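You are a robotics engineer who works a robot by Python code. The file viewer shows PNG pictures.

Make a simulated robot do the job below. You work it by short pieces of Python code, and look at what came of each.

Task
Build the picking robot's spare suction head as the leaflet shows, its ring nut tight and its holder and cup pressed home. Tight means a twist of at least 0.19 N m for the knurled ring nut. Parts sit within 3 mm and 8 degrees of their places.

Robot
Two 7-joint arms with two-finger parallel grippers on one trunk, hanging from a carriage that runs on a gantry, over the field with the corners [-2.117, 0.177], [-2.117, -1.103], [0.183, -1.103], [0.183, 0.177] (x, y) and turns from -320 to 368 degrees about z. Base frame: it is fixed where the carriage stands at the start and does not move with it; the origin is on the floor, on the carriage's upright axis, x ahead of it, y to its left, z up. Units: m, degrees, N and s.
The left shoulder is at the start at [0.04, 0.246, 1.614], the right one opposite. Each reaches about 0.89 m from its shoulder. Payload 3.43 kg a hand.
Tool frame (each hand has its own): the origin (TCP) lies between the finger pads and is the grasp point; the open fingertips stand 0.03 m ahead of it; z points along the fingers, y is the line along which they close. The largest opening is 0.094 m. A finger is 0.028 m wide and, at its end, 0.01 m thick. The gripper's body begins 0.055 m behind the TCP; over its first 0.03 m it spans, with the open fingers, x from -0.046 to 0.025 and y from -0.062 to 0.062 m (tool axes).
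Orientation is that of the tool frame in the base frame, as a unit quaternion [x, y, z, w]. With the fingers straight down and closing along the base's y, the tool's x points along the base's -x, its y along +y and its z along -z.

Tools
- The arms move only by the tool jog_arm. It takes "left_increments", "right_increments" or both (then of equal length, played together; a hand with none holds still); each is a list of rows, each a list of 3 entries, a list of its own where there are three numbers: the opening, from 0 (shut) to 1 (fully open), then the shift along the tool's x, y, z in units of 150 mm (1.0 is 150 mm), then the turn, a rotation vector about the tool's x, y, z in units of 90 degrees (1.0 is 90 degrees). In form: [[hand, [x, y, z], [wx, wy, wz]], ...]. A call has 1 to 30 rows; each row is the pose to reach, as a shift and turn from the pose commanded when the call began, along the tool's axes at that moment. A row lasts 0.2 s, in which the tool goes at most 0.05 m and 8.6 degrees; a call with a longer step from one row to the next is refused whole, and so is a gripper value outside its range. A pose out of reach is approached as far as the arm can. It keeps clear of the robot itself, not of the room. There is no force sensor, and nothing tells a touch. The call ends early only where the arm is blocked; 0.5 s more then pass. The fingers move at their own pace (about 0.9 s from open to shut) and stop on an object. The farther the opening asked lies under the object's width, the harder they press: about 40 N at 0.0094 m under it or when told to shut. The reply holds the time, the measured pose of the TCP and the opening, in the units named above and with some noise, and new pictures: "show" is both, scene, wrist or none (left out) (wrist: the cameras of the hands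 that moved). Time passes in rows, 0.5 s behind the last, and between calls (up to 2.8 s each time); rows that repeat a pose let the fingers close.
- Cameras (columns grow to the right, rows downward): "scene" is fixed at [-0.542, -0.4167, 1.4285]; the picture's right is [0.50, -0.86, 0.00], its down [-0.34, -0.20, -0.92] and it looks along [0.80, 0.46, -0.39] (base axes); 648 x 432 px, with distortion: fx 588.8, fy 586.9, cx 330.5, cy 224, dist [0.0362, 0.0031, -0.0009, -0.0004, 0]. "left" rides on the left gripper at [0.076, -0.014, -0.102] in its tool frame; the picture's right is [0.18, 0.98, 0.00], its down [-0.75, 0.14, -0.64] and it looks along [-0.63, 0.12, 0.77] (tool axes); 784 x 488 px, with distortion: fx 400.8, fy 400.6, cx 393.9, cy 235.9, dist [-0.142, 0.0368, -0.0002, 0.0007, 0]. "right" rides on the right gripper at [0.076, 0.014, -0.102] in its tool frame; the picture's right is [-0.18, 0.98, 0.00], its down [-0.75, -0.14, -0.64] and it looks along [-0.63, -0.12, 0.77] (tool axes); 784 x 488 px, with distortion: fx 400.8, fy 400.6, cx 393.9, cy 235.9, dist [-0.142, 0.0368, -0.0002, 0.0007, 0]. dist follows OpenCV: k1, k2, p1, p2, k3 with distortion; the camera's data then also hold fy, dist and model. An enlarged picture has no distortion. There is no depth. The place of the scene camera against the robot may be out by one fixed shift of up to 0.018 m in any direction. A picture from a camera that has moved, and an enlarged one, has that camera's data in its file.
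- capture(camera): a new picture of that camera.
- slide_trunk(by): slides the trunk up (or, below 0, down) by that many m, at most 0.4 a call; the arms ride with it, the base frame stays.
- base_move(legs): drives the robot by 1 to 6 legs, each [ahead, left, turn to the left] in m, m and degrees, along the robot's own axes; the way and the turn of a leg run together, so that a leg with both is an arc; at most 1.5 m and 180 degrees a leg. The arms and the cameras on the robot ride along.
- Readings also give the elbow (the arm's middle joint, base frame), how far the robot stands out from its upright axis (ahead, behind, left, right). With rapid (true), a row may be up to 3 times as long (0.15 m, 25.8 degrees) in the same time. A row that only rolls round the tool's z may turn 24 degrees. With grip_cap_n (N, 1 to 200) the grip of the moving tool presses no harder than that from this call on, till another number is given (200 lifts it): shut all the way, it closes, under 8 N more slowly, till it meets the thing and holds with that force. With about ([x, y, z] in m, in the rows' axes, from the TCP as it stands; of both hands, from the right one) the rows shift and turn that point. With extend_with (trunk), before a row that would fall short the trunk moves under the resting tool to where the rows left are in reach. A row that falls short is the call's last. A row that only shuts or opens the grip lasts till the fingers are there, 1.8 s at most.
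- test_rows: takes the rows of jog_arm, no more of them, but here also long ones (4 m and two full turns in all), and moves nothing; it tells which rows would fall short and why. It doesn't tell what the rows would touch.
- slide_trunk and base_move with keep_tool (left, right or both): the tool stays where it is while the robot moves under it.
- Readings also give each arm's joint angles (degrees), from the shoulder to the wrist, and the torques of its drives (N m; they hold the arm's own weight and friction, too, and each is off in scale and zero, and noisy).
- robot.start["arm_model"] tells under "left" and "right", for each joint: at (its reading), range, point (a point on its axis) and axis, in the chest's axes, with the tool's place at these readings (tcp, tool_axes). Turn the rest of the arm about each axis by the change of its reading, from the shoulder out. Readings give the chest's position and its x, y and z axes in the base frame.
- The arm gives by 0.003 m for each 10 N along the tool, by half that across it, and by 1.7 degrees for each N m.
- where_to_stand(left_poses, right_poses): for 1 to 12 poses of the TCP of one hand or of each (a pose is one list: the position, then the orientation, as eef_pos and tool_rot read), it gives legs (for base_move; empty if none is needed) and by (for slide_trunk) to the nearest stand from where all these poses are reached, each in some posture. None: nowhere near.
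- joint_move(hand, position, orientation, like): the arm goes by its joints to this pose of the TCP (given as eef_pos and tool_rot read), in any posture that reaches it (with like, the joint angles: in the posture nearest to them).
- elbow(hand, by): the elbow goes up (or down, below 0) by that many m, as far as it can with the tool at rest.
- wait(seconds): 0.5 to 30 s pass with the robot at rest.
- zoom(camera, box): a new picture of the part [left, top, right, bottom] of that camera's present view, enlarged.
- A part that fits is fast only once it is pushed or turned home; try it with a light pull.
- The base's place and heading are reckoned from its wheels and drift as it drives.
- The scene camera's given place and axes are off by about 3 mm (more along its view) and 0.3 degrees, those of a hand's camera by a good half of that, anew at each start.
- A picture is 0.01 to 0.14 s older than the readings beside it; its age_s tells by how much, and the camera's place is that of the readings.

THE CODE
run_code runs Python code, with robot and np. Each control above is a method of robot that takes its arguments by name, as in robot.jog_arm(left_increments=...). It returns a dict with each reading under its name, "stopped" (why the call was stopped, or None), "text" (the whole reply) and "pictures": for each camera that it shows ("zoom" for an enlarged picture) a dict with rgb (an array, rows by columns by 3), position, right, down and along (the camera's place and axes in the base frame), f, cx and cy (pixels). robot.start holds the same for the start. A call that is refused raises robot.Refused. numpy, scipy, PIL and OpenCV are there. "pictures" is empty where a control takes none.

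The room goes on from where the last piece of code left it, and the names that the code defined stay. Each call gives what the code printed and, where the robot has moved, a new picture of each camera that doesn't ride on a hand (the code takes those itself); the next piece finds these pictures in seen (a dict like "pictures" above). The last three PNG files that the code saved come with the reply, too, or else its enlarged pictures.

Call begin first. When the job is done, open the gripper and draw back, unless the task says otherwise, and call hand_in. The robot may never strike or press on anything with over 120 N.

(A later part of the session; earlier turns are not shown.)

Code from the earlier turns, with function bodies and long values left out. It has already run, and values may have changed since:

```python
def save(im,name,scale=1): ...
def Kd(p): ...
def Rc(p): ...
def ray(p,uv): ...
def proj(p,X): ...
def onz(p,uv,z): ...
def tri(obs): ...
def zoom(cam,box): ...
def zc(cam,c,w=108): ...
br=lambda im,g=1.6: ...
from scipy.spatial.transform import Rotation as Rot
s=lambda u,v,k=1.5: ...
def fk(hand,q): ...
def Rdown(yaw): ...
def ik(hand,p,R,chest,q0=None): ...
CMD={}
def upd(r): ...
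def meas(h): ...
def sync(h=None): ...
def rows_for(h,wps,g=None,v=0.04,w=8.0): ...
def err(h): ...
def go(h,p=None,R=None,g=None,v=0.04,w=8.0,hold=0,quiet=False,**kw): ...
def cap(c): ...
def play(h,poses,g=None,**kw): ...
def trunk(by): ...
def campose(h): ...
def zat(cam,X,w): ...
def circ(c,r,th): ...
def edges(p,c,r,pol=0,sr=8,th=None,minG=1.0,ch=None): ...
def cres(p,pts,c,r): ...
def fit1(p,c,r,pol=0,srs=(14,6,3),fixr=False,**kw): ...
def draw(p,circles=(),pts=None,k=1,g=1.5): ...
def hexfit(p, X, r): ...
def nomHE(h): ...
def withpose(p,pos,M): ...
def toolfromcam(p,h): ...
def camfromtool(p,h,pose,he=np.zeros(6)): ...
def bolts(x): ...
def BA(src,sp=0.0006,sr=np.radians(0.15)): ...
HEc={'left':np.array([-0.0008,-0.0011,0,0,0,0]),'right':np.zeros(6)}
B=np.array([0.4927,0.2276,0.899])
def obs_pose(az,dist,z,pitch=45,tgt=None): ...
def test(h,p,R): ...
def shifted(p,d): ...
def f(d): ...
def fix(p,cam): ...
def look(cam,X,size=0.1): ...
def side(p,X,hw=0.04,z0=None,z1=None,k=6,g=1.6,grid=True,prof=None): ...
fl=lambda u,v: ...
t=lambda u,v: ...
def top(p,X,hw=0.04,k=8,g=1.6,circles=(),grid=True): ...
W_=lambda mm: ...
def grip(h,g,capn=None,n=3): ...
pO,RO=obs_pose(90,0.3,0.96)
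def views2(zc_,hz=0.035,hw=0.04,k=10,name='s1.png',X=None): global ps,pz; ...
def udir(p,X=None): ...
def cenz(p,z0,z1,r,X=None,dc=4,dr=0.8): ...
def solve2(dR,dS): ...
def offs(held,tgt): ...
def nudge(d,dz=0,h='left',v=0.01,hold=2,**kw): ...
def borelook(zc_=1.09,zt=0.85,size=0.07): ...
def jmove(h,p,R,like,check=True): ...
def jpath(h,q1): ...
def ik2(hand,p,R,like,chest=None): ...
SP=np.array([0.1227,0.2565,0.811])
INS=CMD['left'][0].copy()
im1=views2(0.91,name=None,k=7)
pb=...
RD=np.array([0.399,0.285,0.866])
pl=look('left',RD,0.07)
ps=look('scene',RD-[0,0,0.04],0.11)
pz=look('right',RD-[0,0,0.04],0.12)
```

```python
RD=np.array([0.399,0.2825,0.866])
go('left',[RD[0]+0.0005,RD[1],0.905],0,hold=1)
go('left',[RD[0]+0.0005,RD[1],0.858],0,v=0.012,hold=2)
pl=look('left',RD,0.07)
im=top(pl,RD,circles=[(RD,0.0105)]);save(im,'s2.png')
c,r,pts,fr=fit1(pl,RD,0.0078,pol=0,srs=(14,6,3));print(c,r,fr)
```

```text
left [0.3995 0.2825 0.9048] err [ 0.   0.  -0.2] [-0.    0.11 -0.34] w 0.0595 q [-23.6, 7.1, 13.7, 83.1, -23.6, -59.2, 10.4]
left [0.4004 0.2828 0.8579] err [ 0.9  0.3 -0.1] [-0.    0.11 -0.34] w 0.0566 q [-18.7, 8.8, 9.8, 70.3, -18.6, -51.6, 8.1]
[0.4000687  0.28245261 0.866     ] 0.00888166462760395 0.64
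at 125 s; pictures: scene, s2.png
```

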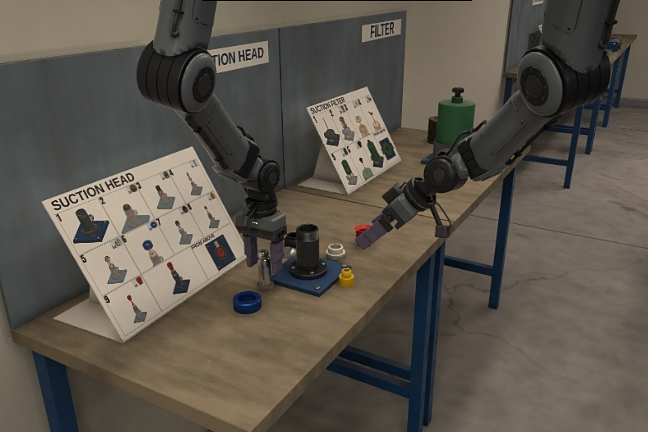

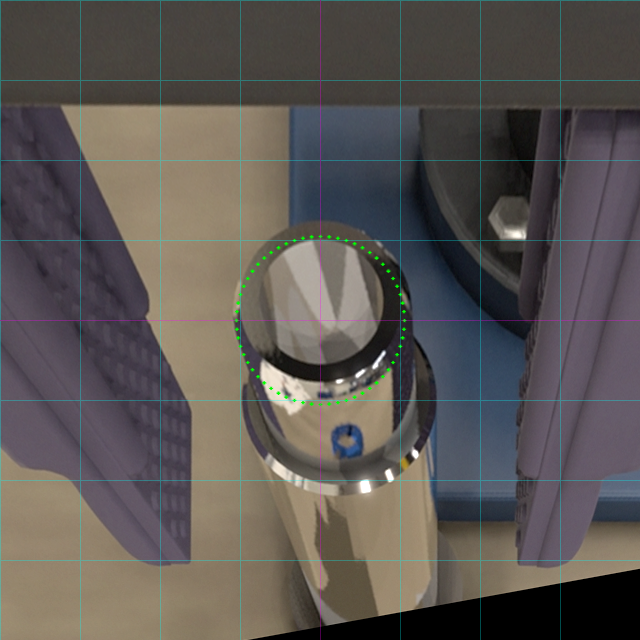

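```python
grip('left',0,20,n=6)
go('left',[RD[0],RD[1],1.01],v=0.025)
go('left',[INS[0],INS[1],1.01],v=0.02)
go('left',[INS[0],INS[1],0.988],v=0.01,hold=2)
views2(0.92,hz=0.04);
```

```text
width 0.0277 err [ 0.9  0.3 -0.2] [-0.    0.11 -0.34]
left [0.399  0.2827 1.0101] err [0.  0.2 0.1] [-0.    0.11 -0.23] w 0.0277 q [-26.4, -4.4, 28.9, 105.2, -41.8, -76.5, 13.0]
left [0.4934 0.2269 1.0102] err [-0.7  0.   0.2] [-0.    0.11 -0.23] w 0.0277 q [-15.7, 1.1, 13.4, 97.5, -31.9, -81.2, 18.8]
left [0.4926 0.2274 0.988 ] err [-1.5  0.5  0. ] [-0.    0.11 -0.23] w 0.0277 q [-15.4, 3.6, 10.6, 93.5, -29.5, -77.3, 19.5]
at 132 s; pictures: scene, s1.png
```

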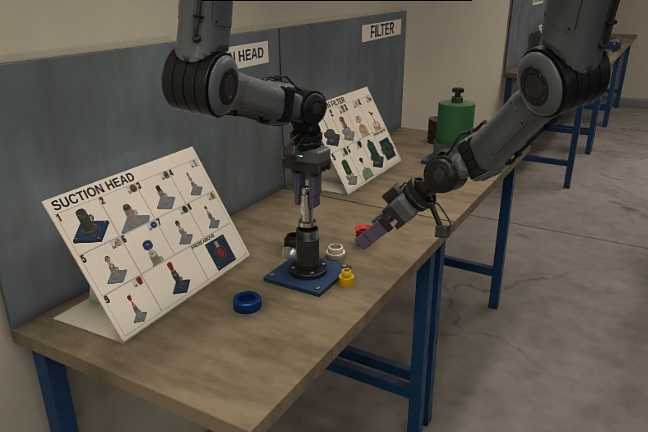

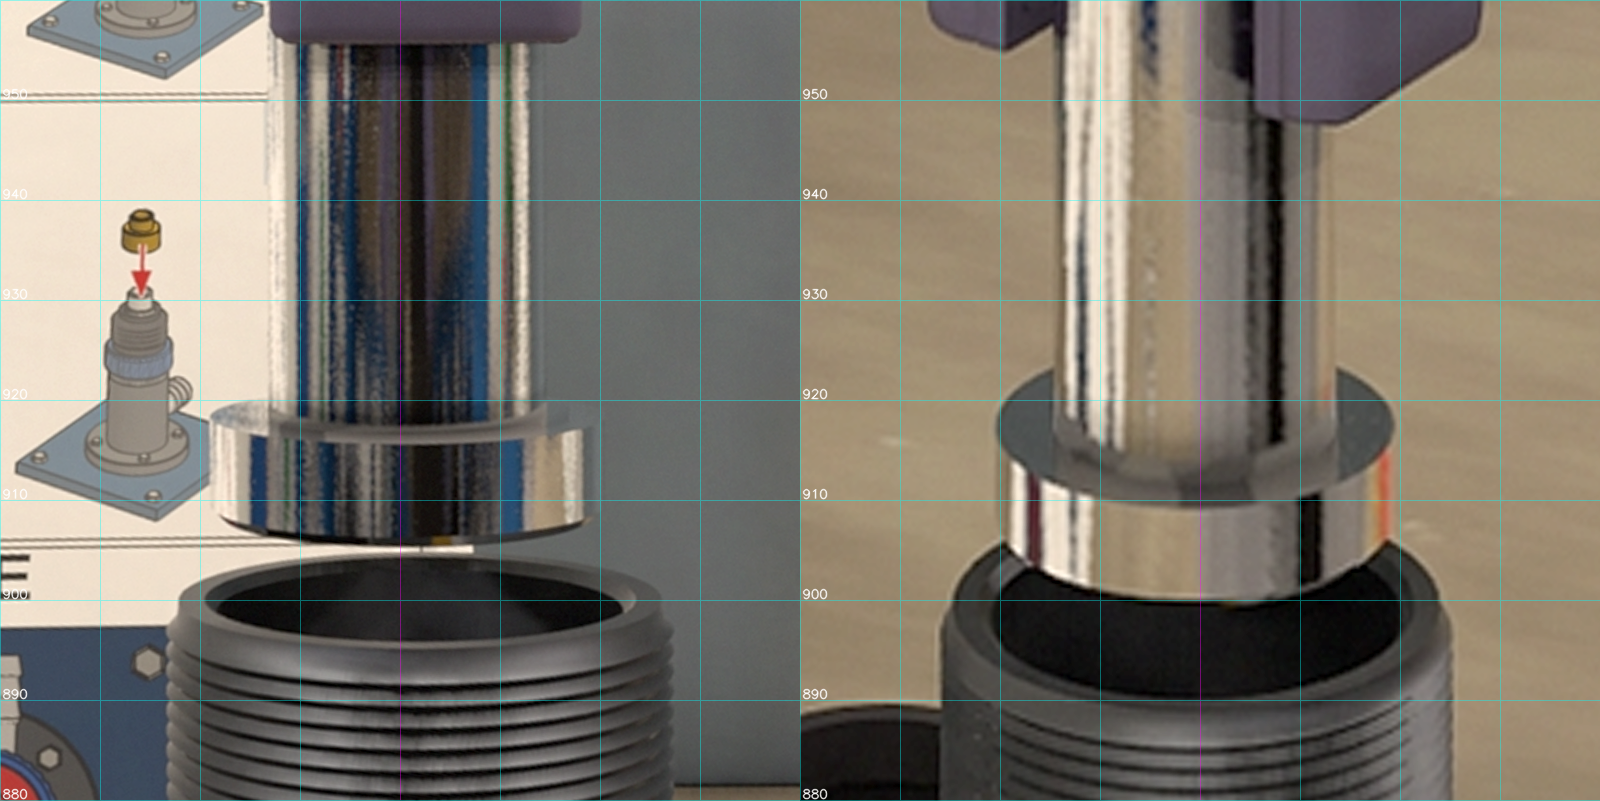

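```python
nudge([0.0014,0.0007],-0.005,v=0.004)
views2(0.91,hz=0.03);
```

```text
left [0.4948 0.2275 0.983 ] err [-0.7 -0.1  0. ] [-0.11  0.11 -0.34] w 0.0277 q [-14.9, 4.1, 10.2, 92.2, -29.1, -76.5, 19.4]
at 133 s; pictures: scene, s1.png
```

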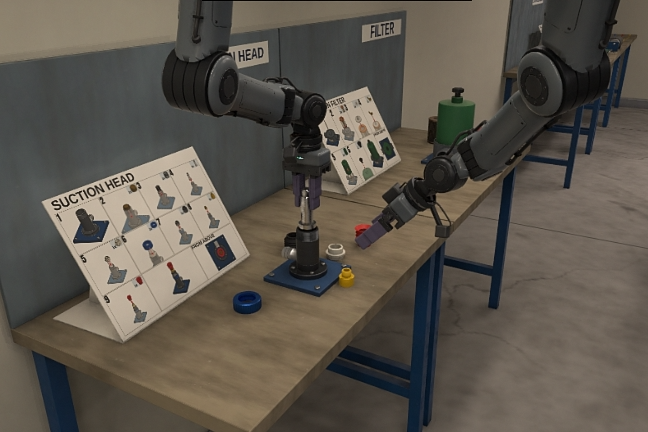

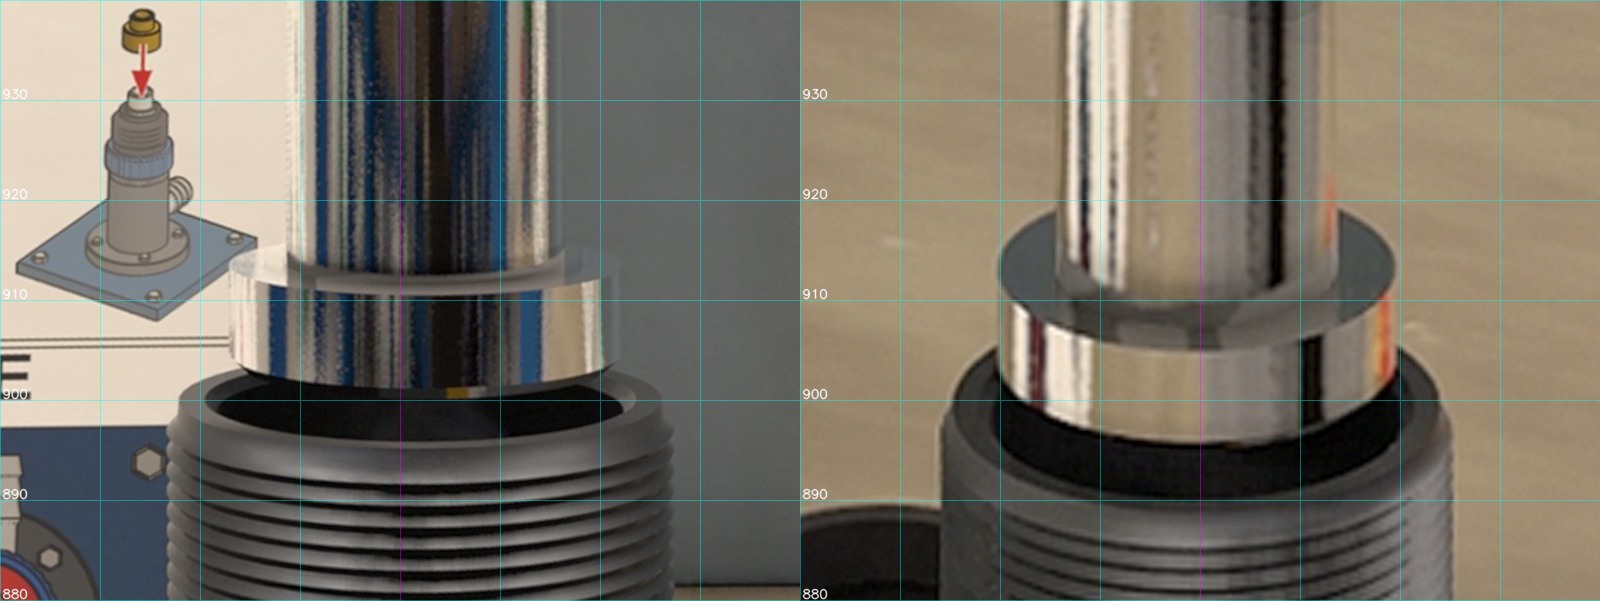

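```python
nudge([-0.0004,-0.0001],-0.002,v=0.003,hold=0)
for dz in (-0.008,-0.008,-0.006,-0.004):
    nudge([0,0],dz,v=0.003,hold=1)
    if err('left')[0][2]>2: print('contact');break
views2(0.925,hz=0.04);
```

```text
left [0.4947 0.2274 0.9802] err [-0.4 -0.1 -0.8] [-0.    0.11 -0.34] w 0.0277 q [-14.9, 4.3, 9.9, 91.7, -28.9, -76.1, 19.5]
left [0.4946 0.2269 0.9739] err [-0.5 -0.6  0.9] [-0.    0.11 -0.23] w 0.0277 q [-14.6, 5.1, 8.9, 90.2, -27.9, -74.7, 19.6]
left [0.4951 0.2284 0.9649] err [-0.   0.9 -0.1] [-0.11  0.11 -0.34] w 0.0277 q [-14.3, 5.8, 7.8, 88.4, -27.0, -73.2, 19.6]
left [0.4952 0.2274 0.9581] err [ 0.1 -0.1 -0.9] [-0.    0.11 -0.23] w 0.0277 q [-14.0, 6.2, 7.2, 87.2, -26.3, -72.3, 19.6]
left [0.4945 0.227  0.9583] err [-0.6 -0.5  3.3] [-0.11  0.23 -0.34] w 0.0277 q [-13.8, 6.2, 7.1, 86.7, -26.3, -72.1, 19.5]
contact
at 137 s; pictures: scene, s1.png
```

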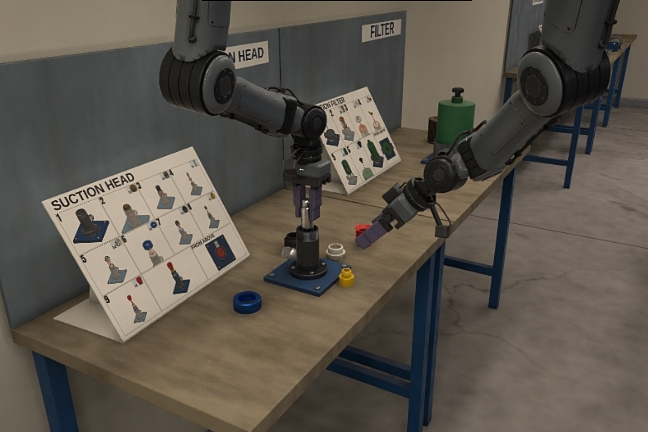

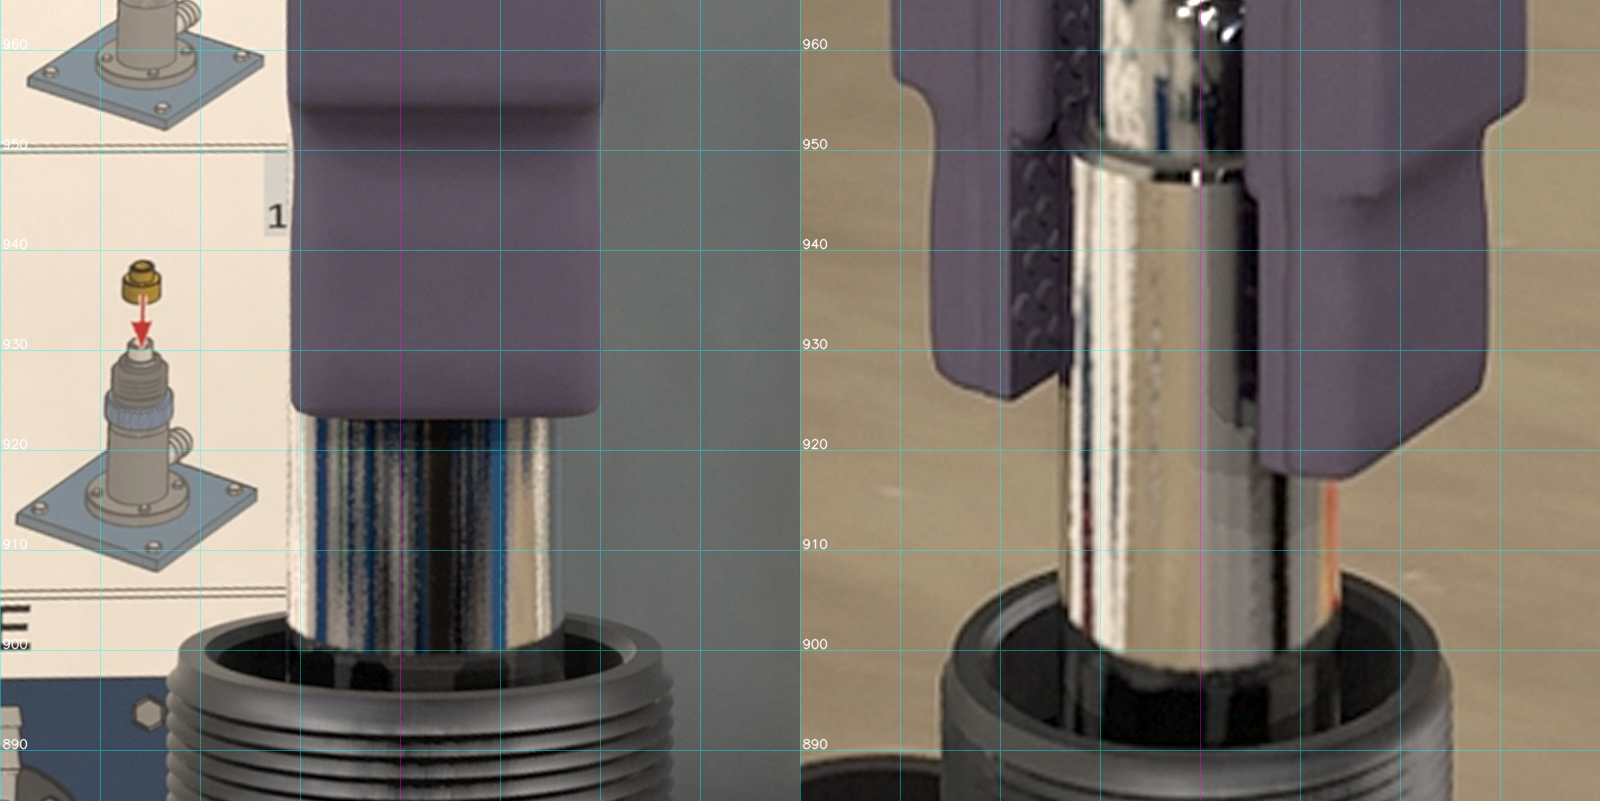

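```python
nudge([-0.0003,0.0002],0.0025,v=0.003)
INS=CMD['left'][0].copy()
grip('left',W_(50),n=4)
go('left',[INS[0],INS[1],1.03],v=0.02)
pO,RO=obs_pose(90,0.3,0.99)
go('right',pO,RO,hold=1)
views2(0.935,hz=0.045,k=9);
```

```text
left [0.4943 0.2275 0.9569] err [-0.5 -0.2 -0.6] [-0.11  0.   -0.34] w 0.0277 q [-13.9, 6.3, 7.3, 86.9, -26.4, -72.0, 19.5]
width 0.0495 err [-0.5 -0.2 -0.6] [-0.11  0.   -0.34]
left [0.4948 0.2282 1.0309] err [0.  0.5 0.9] [-0.11  0.   -0.34] w 0.0495 q [-15.8, -1.8, 16.5, 101.3, -33.9, -84.7, 17.2]
right [0.491  0.052  0.9706] err [-0.3 -2.2 -1. ] [-0.27  0.07 -0.21] w 0.094 q [16.5, 2.5, -52.0, 55.1, -44.5, -16.6, -9.9]
at 141 s; pictures: scene, s1.png
```

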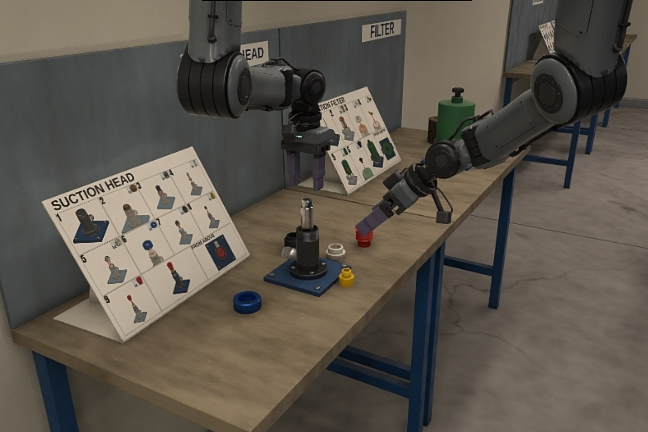

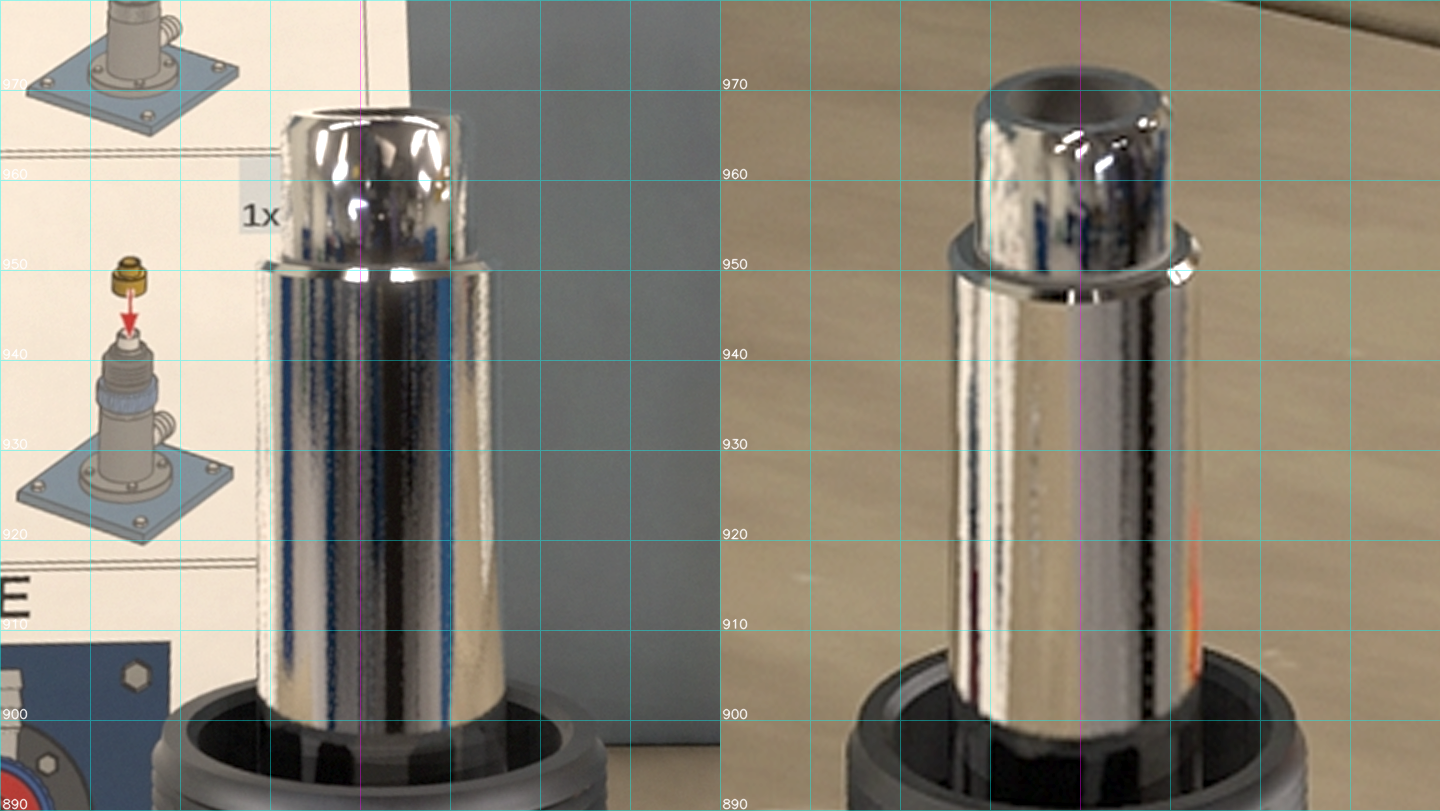

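```python
WH=np.array([0.611,0.222,0.806])
go('right',pO+[0,-0.10,0.04],RO)
go('left',[WH[0],WH[1],1.04],80,g=W_(65))
trunk(-0.08)
go('left',[WH[0],WH[1]-0.005,0.875],80,v=0.025,hold=2)
pl=look('left',WH,0.08)
c,r,pts,fr=fit1(pl,WH,0.0178,pol=-1,srs=(20,8,3));print(c,r,fr)
c2_,r2_,pts,fr=fit1(pl,c,0.0144,pol=1,srs=(8,3));print(c2_,r2_,fr)
save(top(pl,WH,circles=[(c,r),(c2_,r2_)],g=1.2),'s1.png')
```

```text
right [ 0.4907 -0.0461  1.0109] err [-0.6 -0.3 -0.7] [-0.05  0.15 -0.18] w 0.094 q [11.5, 17.9, -46.2, 76.0, -53.7, -17.6, -2.6]
left [0.61   0.2212 1.0389] err [-1.  -0.8 -1.1] [0.01 0.16 0.02] w 0.0645 q [1.6, -0.1, 5.7, 86.0, 8.9, -87.8, 65.4]
chest [0.1758, -0.0738, 1.5333] (array([ 0.6,  0.9, -0.3]), array([0.09, 0.07, 0.18])) (array([-1. , -2. , -0.4]), array([-0.05,  0.15, -0.18]))
left [0.6109 0.2174 0.8737] err [-0.1  0.4 -1.3] [0.   0.   0.18] w 0.0645 q [5.4, -0.8, 7.2, 67.9, 5.2, -73.1, 68.1]
[0.60951106 0.22099943 0.806     ] 0.018493824080588115 0.96
[0.60948351 0.22150311 0.806     ] 0.014531978700273717 1.0
at 147 s; pictures: scene, s1.png
```

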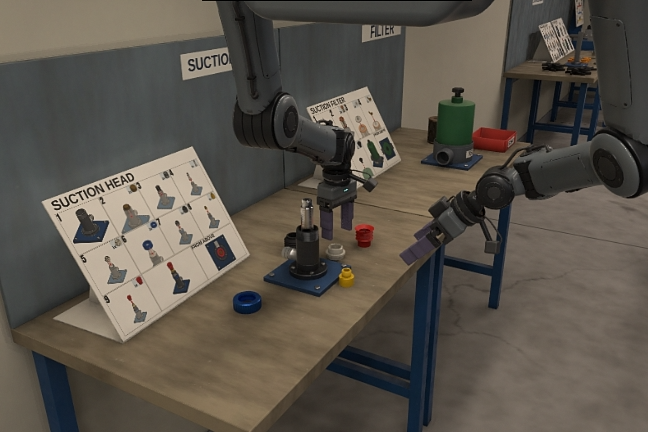

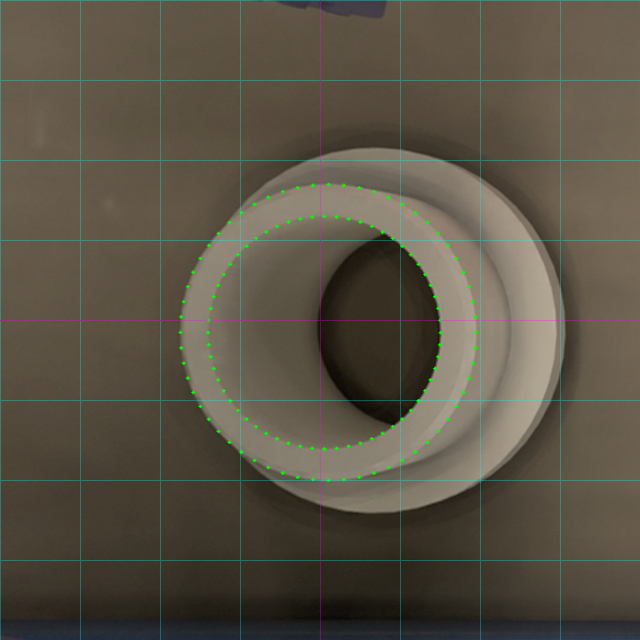

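```python
WH=np.array([0.6095,0.2215,0.806])
go('left',[WH[0],WH[1],0.85],80,hold=1)
go('left',[WH[0],WH[1],0.8255],80,v=0.01,hold=2)
pl=look('left',WH,0.08)
c2_,r2_,pts,fr=fit1(pl,WH,0.0144,pol=1,srs=(20,8,3));print(c2_,r2_,fr)
pz=look('right',WH,0.09)
save(np.hstack([top(pl,WH,circles=[(c2_,r2_)],g=1.2),side(pz,WH,0.05,0.77,0.85,k=8)]),'s1.png')
```

```text
left [0.6096 0.2214 0.8476] err [ 0.1 -0.1 -2.4] [0.01 0.16 0.18] w 0.0645 q [7.4, -0.6, 8.3, 61.1, 4.6, -68.4, 67.7]
left [0.6085 0.2216 0.8249] err [-1.   0.1 -0.6] [0.09 0.07 0.18] w 0.0645 q [10.0, -0.3, 8.9, 53.4, 4.3, -63.3, 67.6]
[0.60936356 0.21992352 0.806     ] 0.01412894923412874 0.72
at 149 s; pictures: scene, s1.png
```

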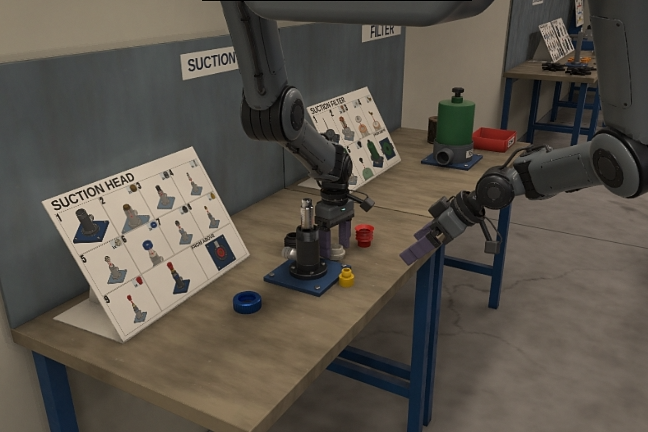

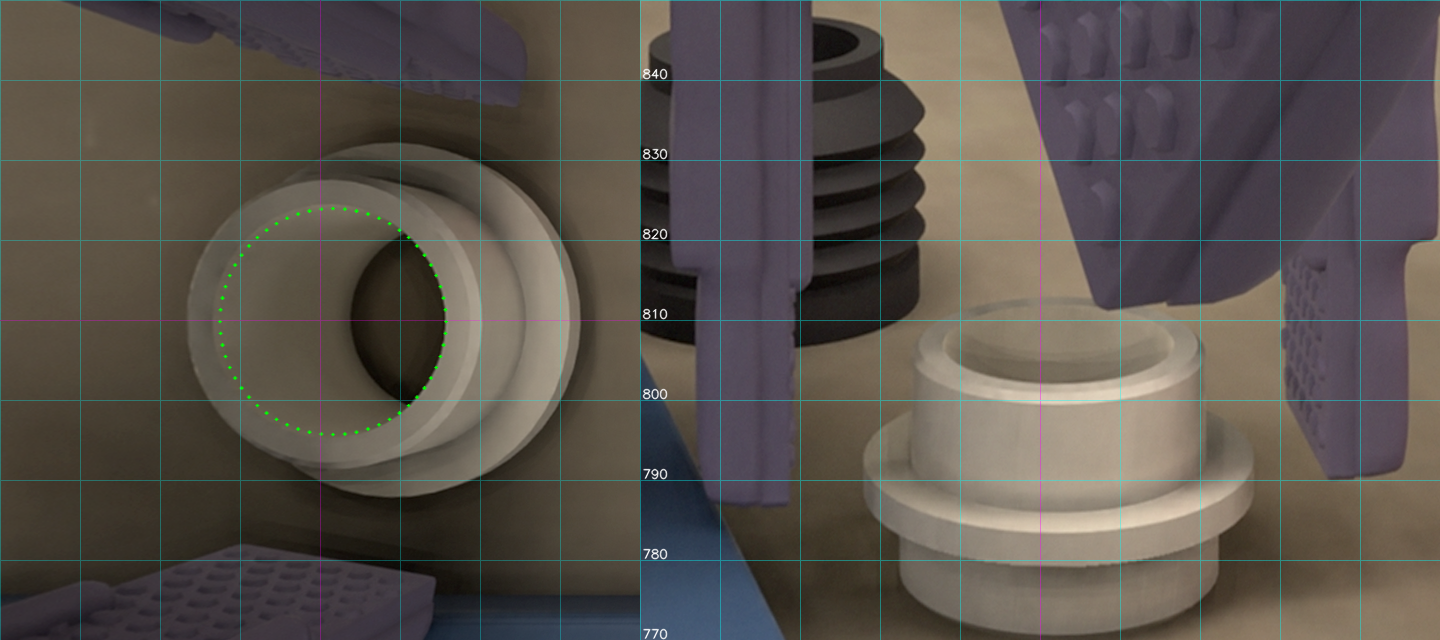

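```python
nudge([0,-0.0006],0,quiet=True)
grip('left',0,20,n=6)
go('left',[WH[0],WH[1],0.95],v=0.025)
trunk(0.08)
go('left',[WH[0]-0.02,WH[1],1.04],0,v=0.025)
go('left',[INS[0]-0.001,INS[1],1.04],0,v=0.02)
pO,RO=obs_pose(90,0.3,1.01)
go('right',pO,RO)
go('left',[INS[0]-0.001,INS[1],1.022],0,v=0.01,hold=2)
views2(0.97,hz=0.035);
```

```text
width 0.0363 err [-0.9  0.  -0.9] [ 0.16 -0.01  0.18]
left [0.6096 0.2211 0.949 ] err [ 0.1 -0.4 -1. ] [0.   0.   0.18] w 0.0363 q [1.3, -0.4, 5.9, 84.8, 8.0, -86.0, 66.3]
chest [0.1749, -0.073, 1.6131] (array([-1.2, -1.2, -2.3]), array([0.  , 0.  , 0.18])) (array([-1.3, -1.7, -1.3]), array([-0.02,  0.13, -0.1 ]))
left [0.5887 0.2215 1.039 ] err [-0.8  0.  -1. ] [0.11 0.11 0.11] w 0.0363 q [-0.9, 1.2, 12.3, 88.6, -31.6, -87.7, 19.4]
left [0.4921 0.2277 1.0393] err [-1.7  0.  -0.7] [0.11 0.   0.23] w 0.0363 q [-15.9, -2.9, 17.3, 103.2, -34.6, -86.7, 17.4]
right [0.4929 0.052  0.9897] err [ 1.6 -2.2 -1.9] [-0.05  0.15 -0.18] w 0.094 q [15.8, 4.0, -51.4, 60.7, -46.1, -19.2, -6.9]
left [0.4932 0.2277 1.0203] err [-0.6  0.  -1.7] [0.11 0.   0.23] w 0.0363 q [-15.9, -0.3, 14.9, 99.8, -33.0, -83.4, 18.6]
at 161 s; pictures: scene, s1.png
```

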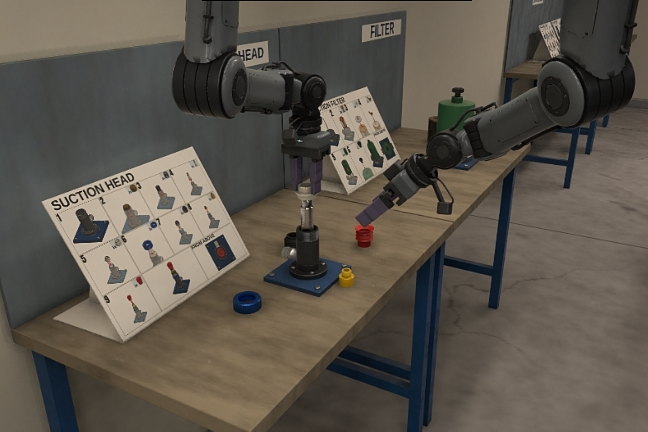

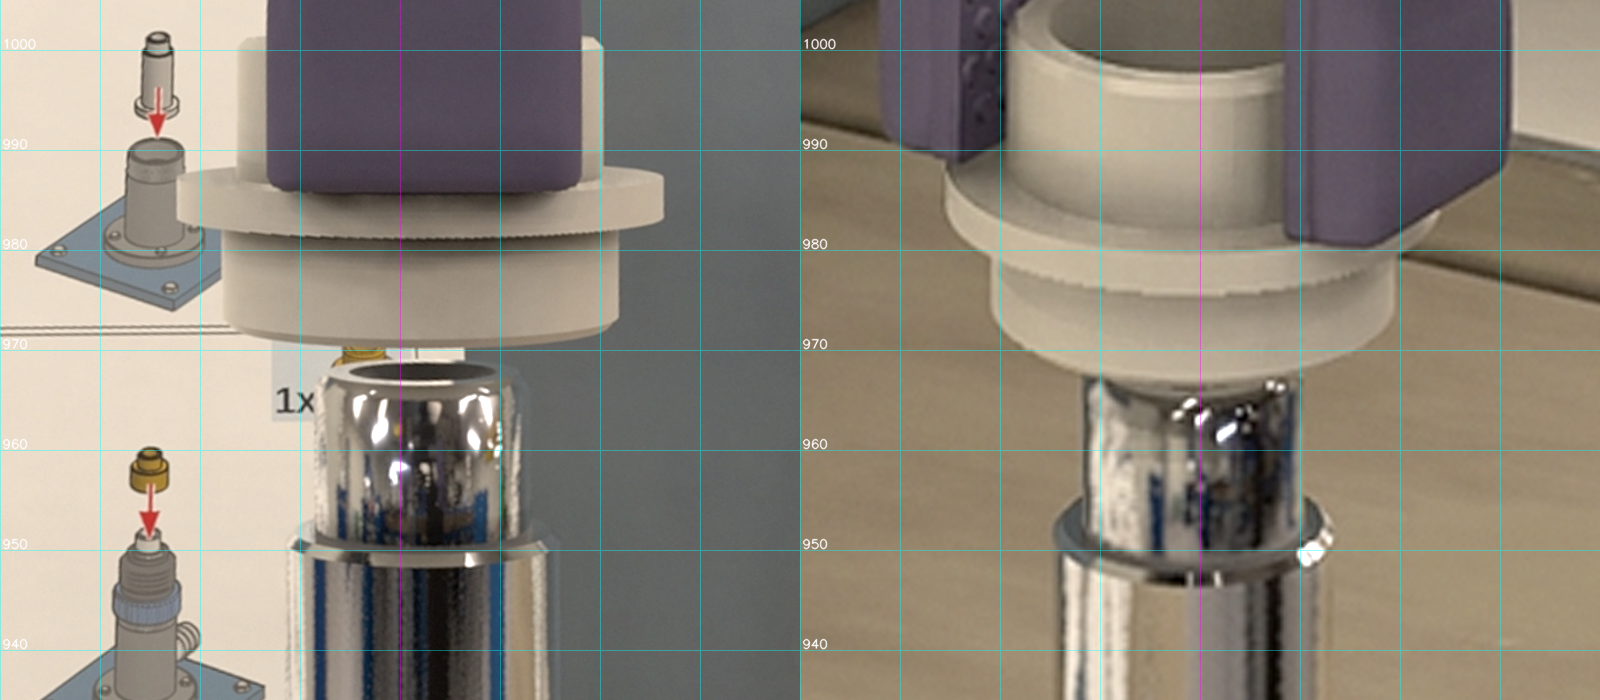

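```python
nudge([0.0003,0.0002],-0.004,v=0.004,hold=0)
def descend(z_end,step=0.008,v=0.003,thr=2.0,h='left'):
    while CMD[h][0][2]>z_end+1e-6:
        nudge([0,0],max(-step,z_end-CMD[h][0][2]),v=v,hold=1,h=h)
        if err(h)[0][2]>thr: print('contact');return False
    return True
ok=descend(1.004) and descend(0.992,step=0.004,thr=1.0) and descend(0.953,step=0.013,v=0.005)
views2(0.91,hz=0.03);
```

```text
left [0.4933 0.2271 1.0177] err [-0.8 -0.8 -0.3] [0.11 0.   0.23] w 0.0363 q [-15.9, 0.2, 14.3, 99.2, -32.6, -82.8, 18.9]
left [0.4927 0.2265 1.0103] err [-1.4 -1.4  0.3] [0.11 0.   0.23] w 0.0363 q [-15.6, 1.7, 13.5, 97.4, -34.9, -81.1, 22.3]
left [0.4937 0.2268 1.0032] err [-0.4 -1.1 -0.8] [0.11 0.   0.23] w 0.0363 q [-15.5, 2.5, 12.6, 96.3, -34.2, -80.0, 22.5]
left [0.4919 0.2269 0.9979] err [-2.2 -1.  -2.1] [0.11 0.11 0.23] w 0.0363 q [-15.5, 3.1, 11.9, 95.5, -33.7, -79.3, 22.7]
left [0.4932 0.2267 0.9948] err [-0.9 -1.2 -1.2] [0.11 0.   0.23] w 0.0363 q [-15.4, 3.6, 11.4, 94.7, -33.2, -78.5, 22.8]
left [0.4924 0.2267 0.9912] err [-1.7 -1.2 -0.8] [0.11 0.11 0.23] w 0.0363 q [-15.3, 4.1, 10.8, 93.9, -32.7, -77.8, 22.9]
left [0.4928 0.2277 0.9789] err [-1.3 -0.2 -0.1] [0.11 0.   0.23] w 0.0363 q [-14.8, 5.5, 9.1, 91.3, -31.1, -75.5, 23.1]
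left [0.4928 0.2275 0.9657] err [-1.3 -0.4 -0.3] [0.11 0.11 0.11] w 0.0363 q [-14.3, 6.8, 7.3, 88.6, -29.4, -73.2, 23.2]
left [0.4936 0.2273 0.953 ] err [-0.5 -0.6  0. ] [0.11 0.11 0.11] w 0.0363 q [-13.7, 7.8, 5.5, 85.9, -27.8, -70.9, 23.1]
at 169 s; pictures: scene, s1.png
```

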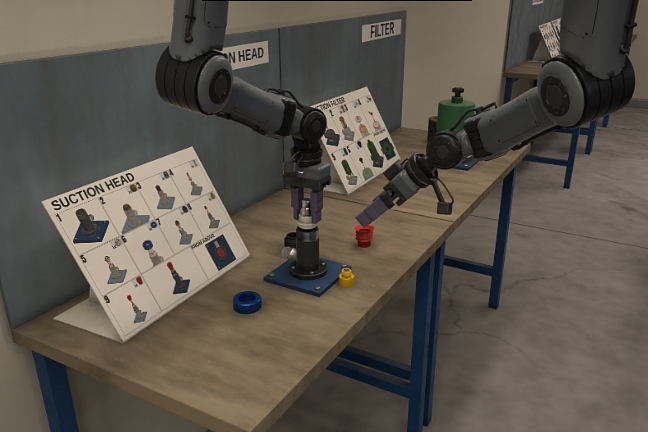

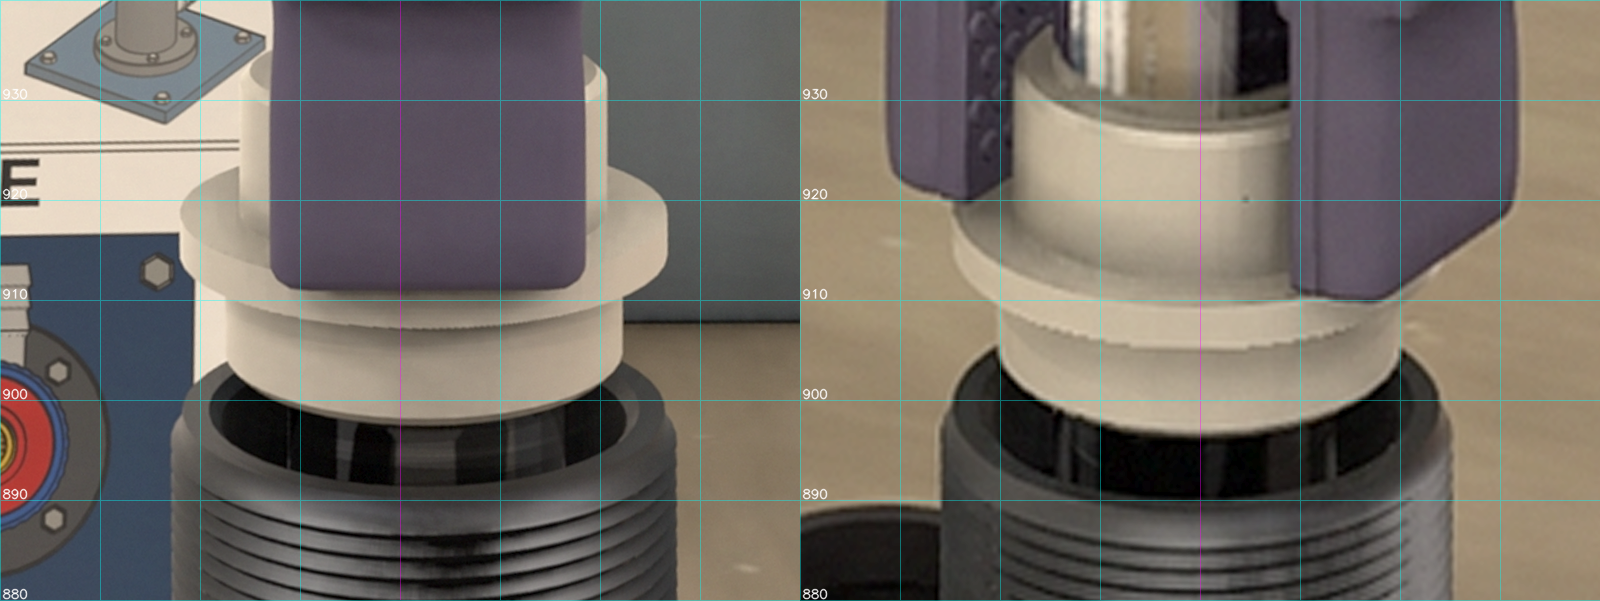

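```python
nudge([0,0.0003],-0.002,v=0.003,hold=0)
descend(0.936,step=0.005,v=0.0025)
views2(0.91,hz=0.03);
```

```text
left [0.4931 0.2271 0.9497] err [-1.  -1.1 -1.3] [0.11 0.23 0.11] w 0.0363 q [-13.6, 8.0, 5.3, 85.4, -27.6, -70.6, 23.1]
left [0.493  0.2265 0.9444] err [-1.1 -1.7 -1.6] [0.11 0.11 0.11] w 0.0363 q [-13.3, 8.3, 4.7, 84.3, -27.0, -69.7, 23.0]
left [0.4936 0.2265 0.939 ] err [-0.5 -1.7 -2. ] [0.11 0.11 0.11] w 0.0363 q [-12.9, 8.6, 4.1, 83.1, -26.3, -68.8, 22.9]
left [0.4937 0.2281 0.9359] err [-0.4 -0.1 -0.1] [0.11 0.11 0.11] w 0.0363 q [-12.7, 8.9, 3.7, 82.2, -25.9, -68.0, 22.7]
at 172 s; pictures: scene, s1.png
```

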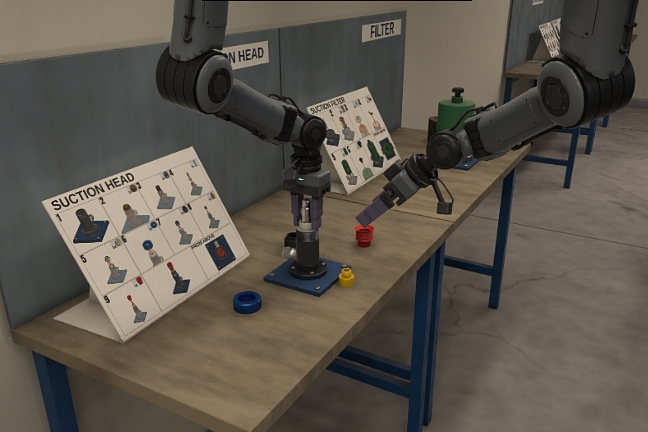

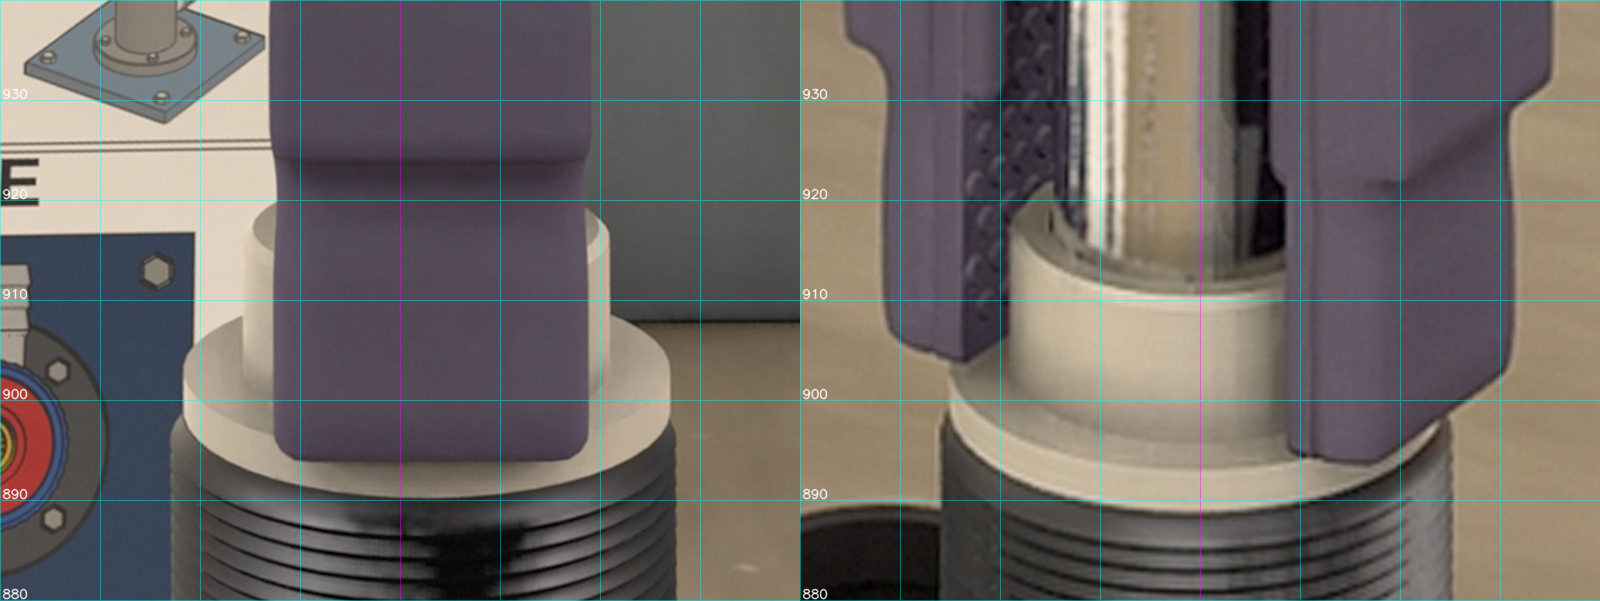

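```python
INS=CMD['left'][0].copy();print(INS)
nudge([0,0],0.001,quiet=True,hold=0)
grip('left',W_(60),n=4)
go('left',[INS[0],INS[1],1.02],v=0.02)
im1=views2(0.925,hz=0.05,k=7,name='s2.png')
RG=np.array([0.311,0.267,0.799])
go('left',[0.40,0.24,1.02],0,g=W_(85))
go('left',[0.36,0.255,0.93],0)
go('left',[RG[0]-0.003,RG[1],0.865],0,hold=2)
pl=look('left',RG,0.1);ps=look('scene',RG,0.09)
c2_,r2_,pts,fr=fit1(pl,RG,0.0195,pol=1,srs=(20,8,3));print(c2_,r2_,fr)
save(np.hstack([top(pl,RG,circles=[(c2_,r2_)]),side(ps,RG,0.04,0.75,0.83,k=8)]),'s1.png')
```

```text
[0.4941  0.22817 0.936  ]
width 0.0601 err [-0.4  0.  -1.1] [0.11 0.11 0.11]
left [0.4924 0.2267 1.0189] err [-1.7 -1.5 -1.1] [0.11 0.11 0.11] w 0.0601 q [-15.8, 0.2, 15.0, 99.4, -35.8, -82.9, 21.4]
left [0.3986 0.2385 1.0202] err [-1.4 -1.5  0.2] [0.   0.   0.11] w 0.0853 q [-30.2, -2.3, 19.4, 109.5, -38.3, -77.5, 19.8]
left [0.359  0.2557 0.928 ] err [-1.   0.7 -2. ] [0.   0.11 0.11] w 0.0853 q [-32.4, 8.7, 9.4, 93.4, -25.0, -59.8, 18.7]
left [0.3065 0.2664 0.8636] err [-1.5 -0.6 -1.4] [0.   0.11 0.11] w 0.0853 q [-32.5, 11.0, 5.3, 80.0, -17.8, -46.5, 14.7]
[0.30959107 0.265764   0.799     ] 0.019387718071966802 0.9
at 179 s; pictures: scene, s2.png, s1.png
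```

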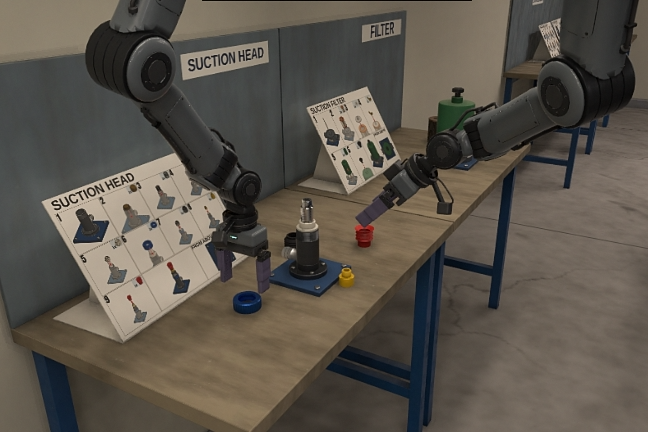

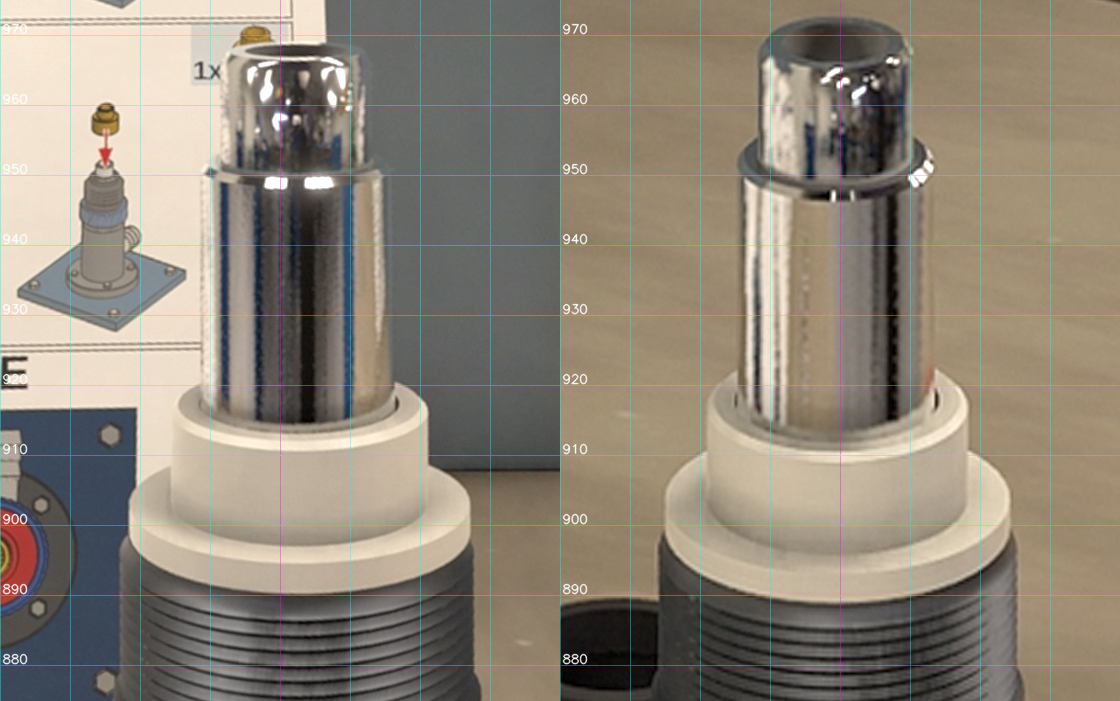

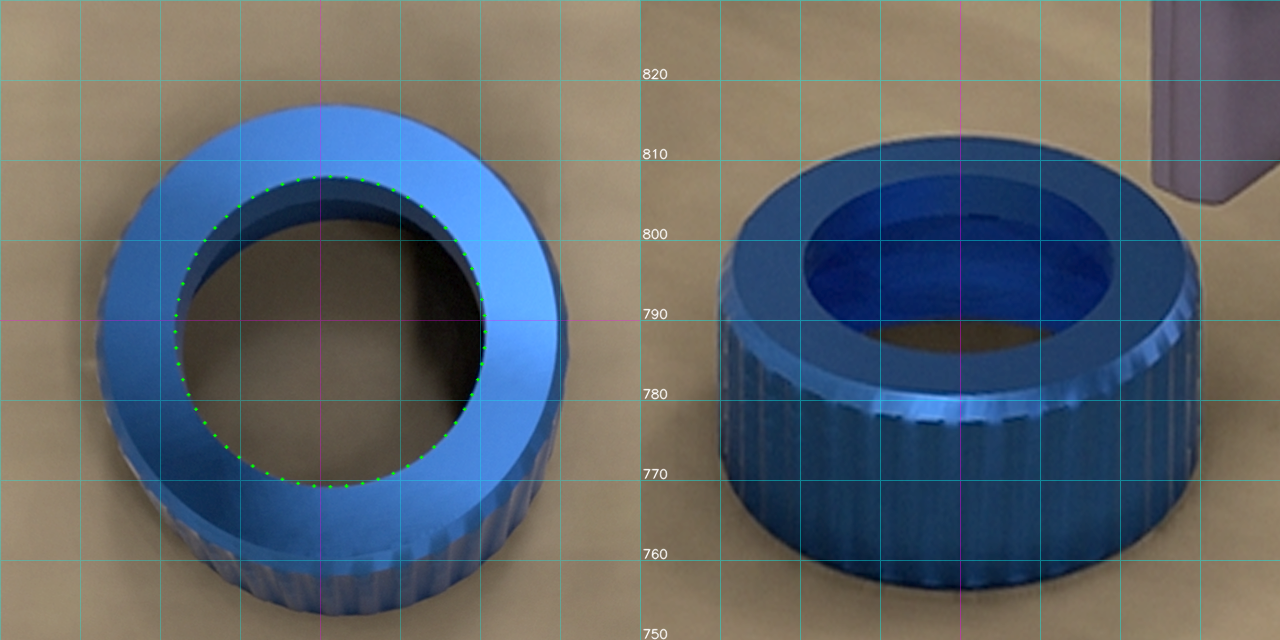

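```python
RG=np.array([0.3096,0.2658,0.7995])
go('left',[RG[0]+0.0009,RG[1]+0.0005,0.845],0,hold=0)
go('left',[RG[0]+0.0009,RG[1]+0.0005,0.8165],0,v=0.01,hold=2)
pl=look('left',RG,0.1)
c2_,r2_,pts,fr=fit1(pl,RG,0.0195,pol=1,srs=(20,8,3));print(c2_,r2_,fr)
def intool(p,X,h='left'):
    t_,M=nomHE(h);R=Rc(p).T@M;return (R.T@(X-p['position'])+t_+HEc[h][:3])*1000
print('ring in tool',intool(pl,c2_).round(2))
save(top(pl,RG,hw=0.05,circles=[(c2_,r2_)]),'s1.png')
```

```text
left [0.3091 0.2656 0.8449] err [-1.4 -0.7 -0.1] [0.   0.11 0.11] w 0.0853 q [-29.6, 11.1, 4.0, 74.3, -16.1, -43.8, 13.5]
left [0.3097 0.2655 0.8157] err [-0.8 -0.8 -0.8] [0.   0.11 0.11] w 0.0853 q [-25.2, 11.0, 2.3, 65.2, -14.1, -39.2, 11.8]
[0.31009075 0.26511267 0.7995    ] 0.019383449182303263 0.63
ring in tool [-0.51 -0.25 15.92]
at 181 s; pictures: scene, s1.png
```

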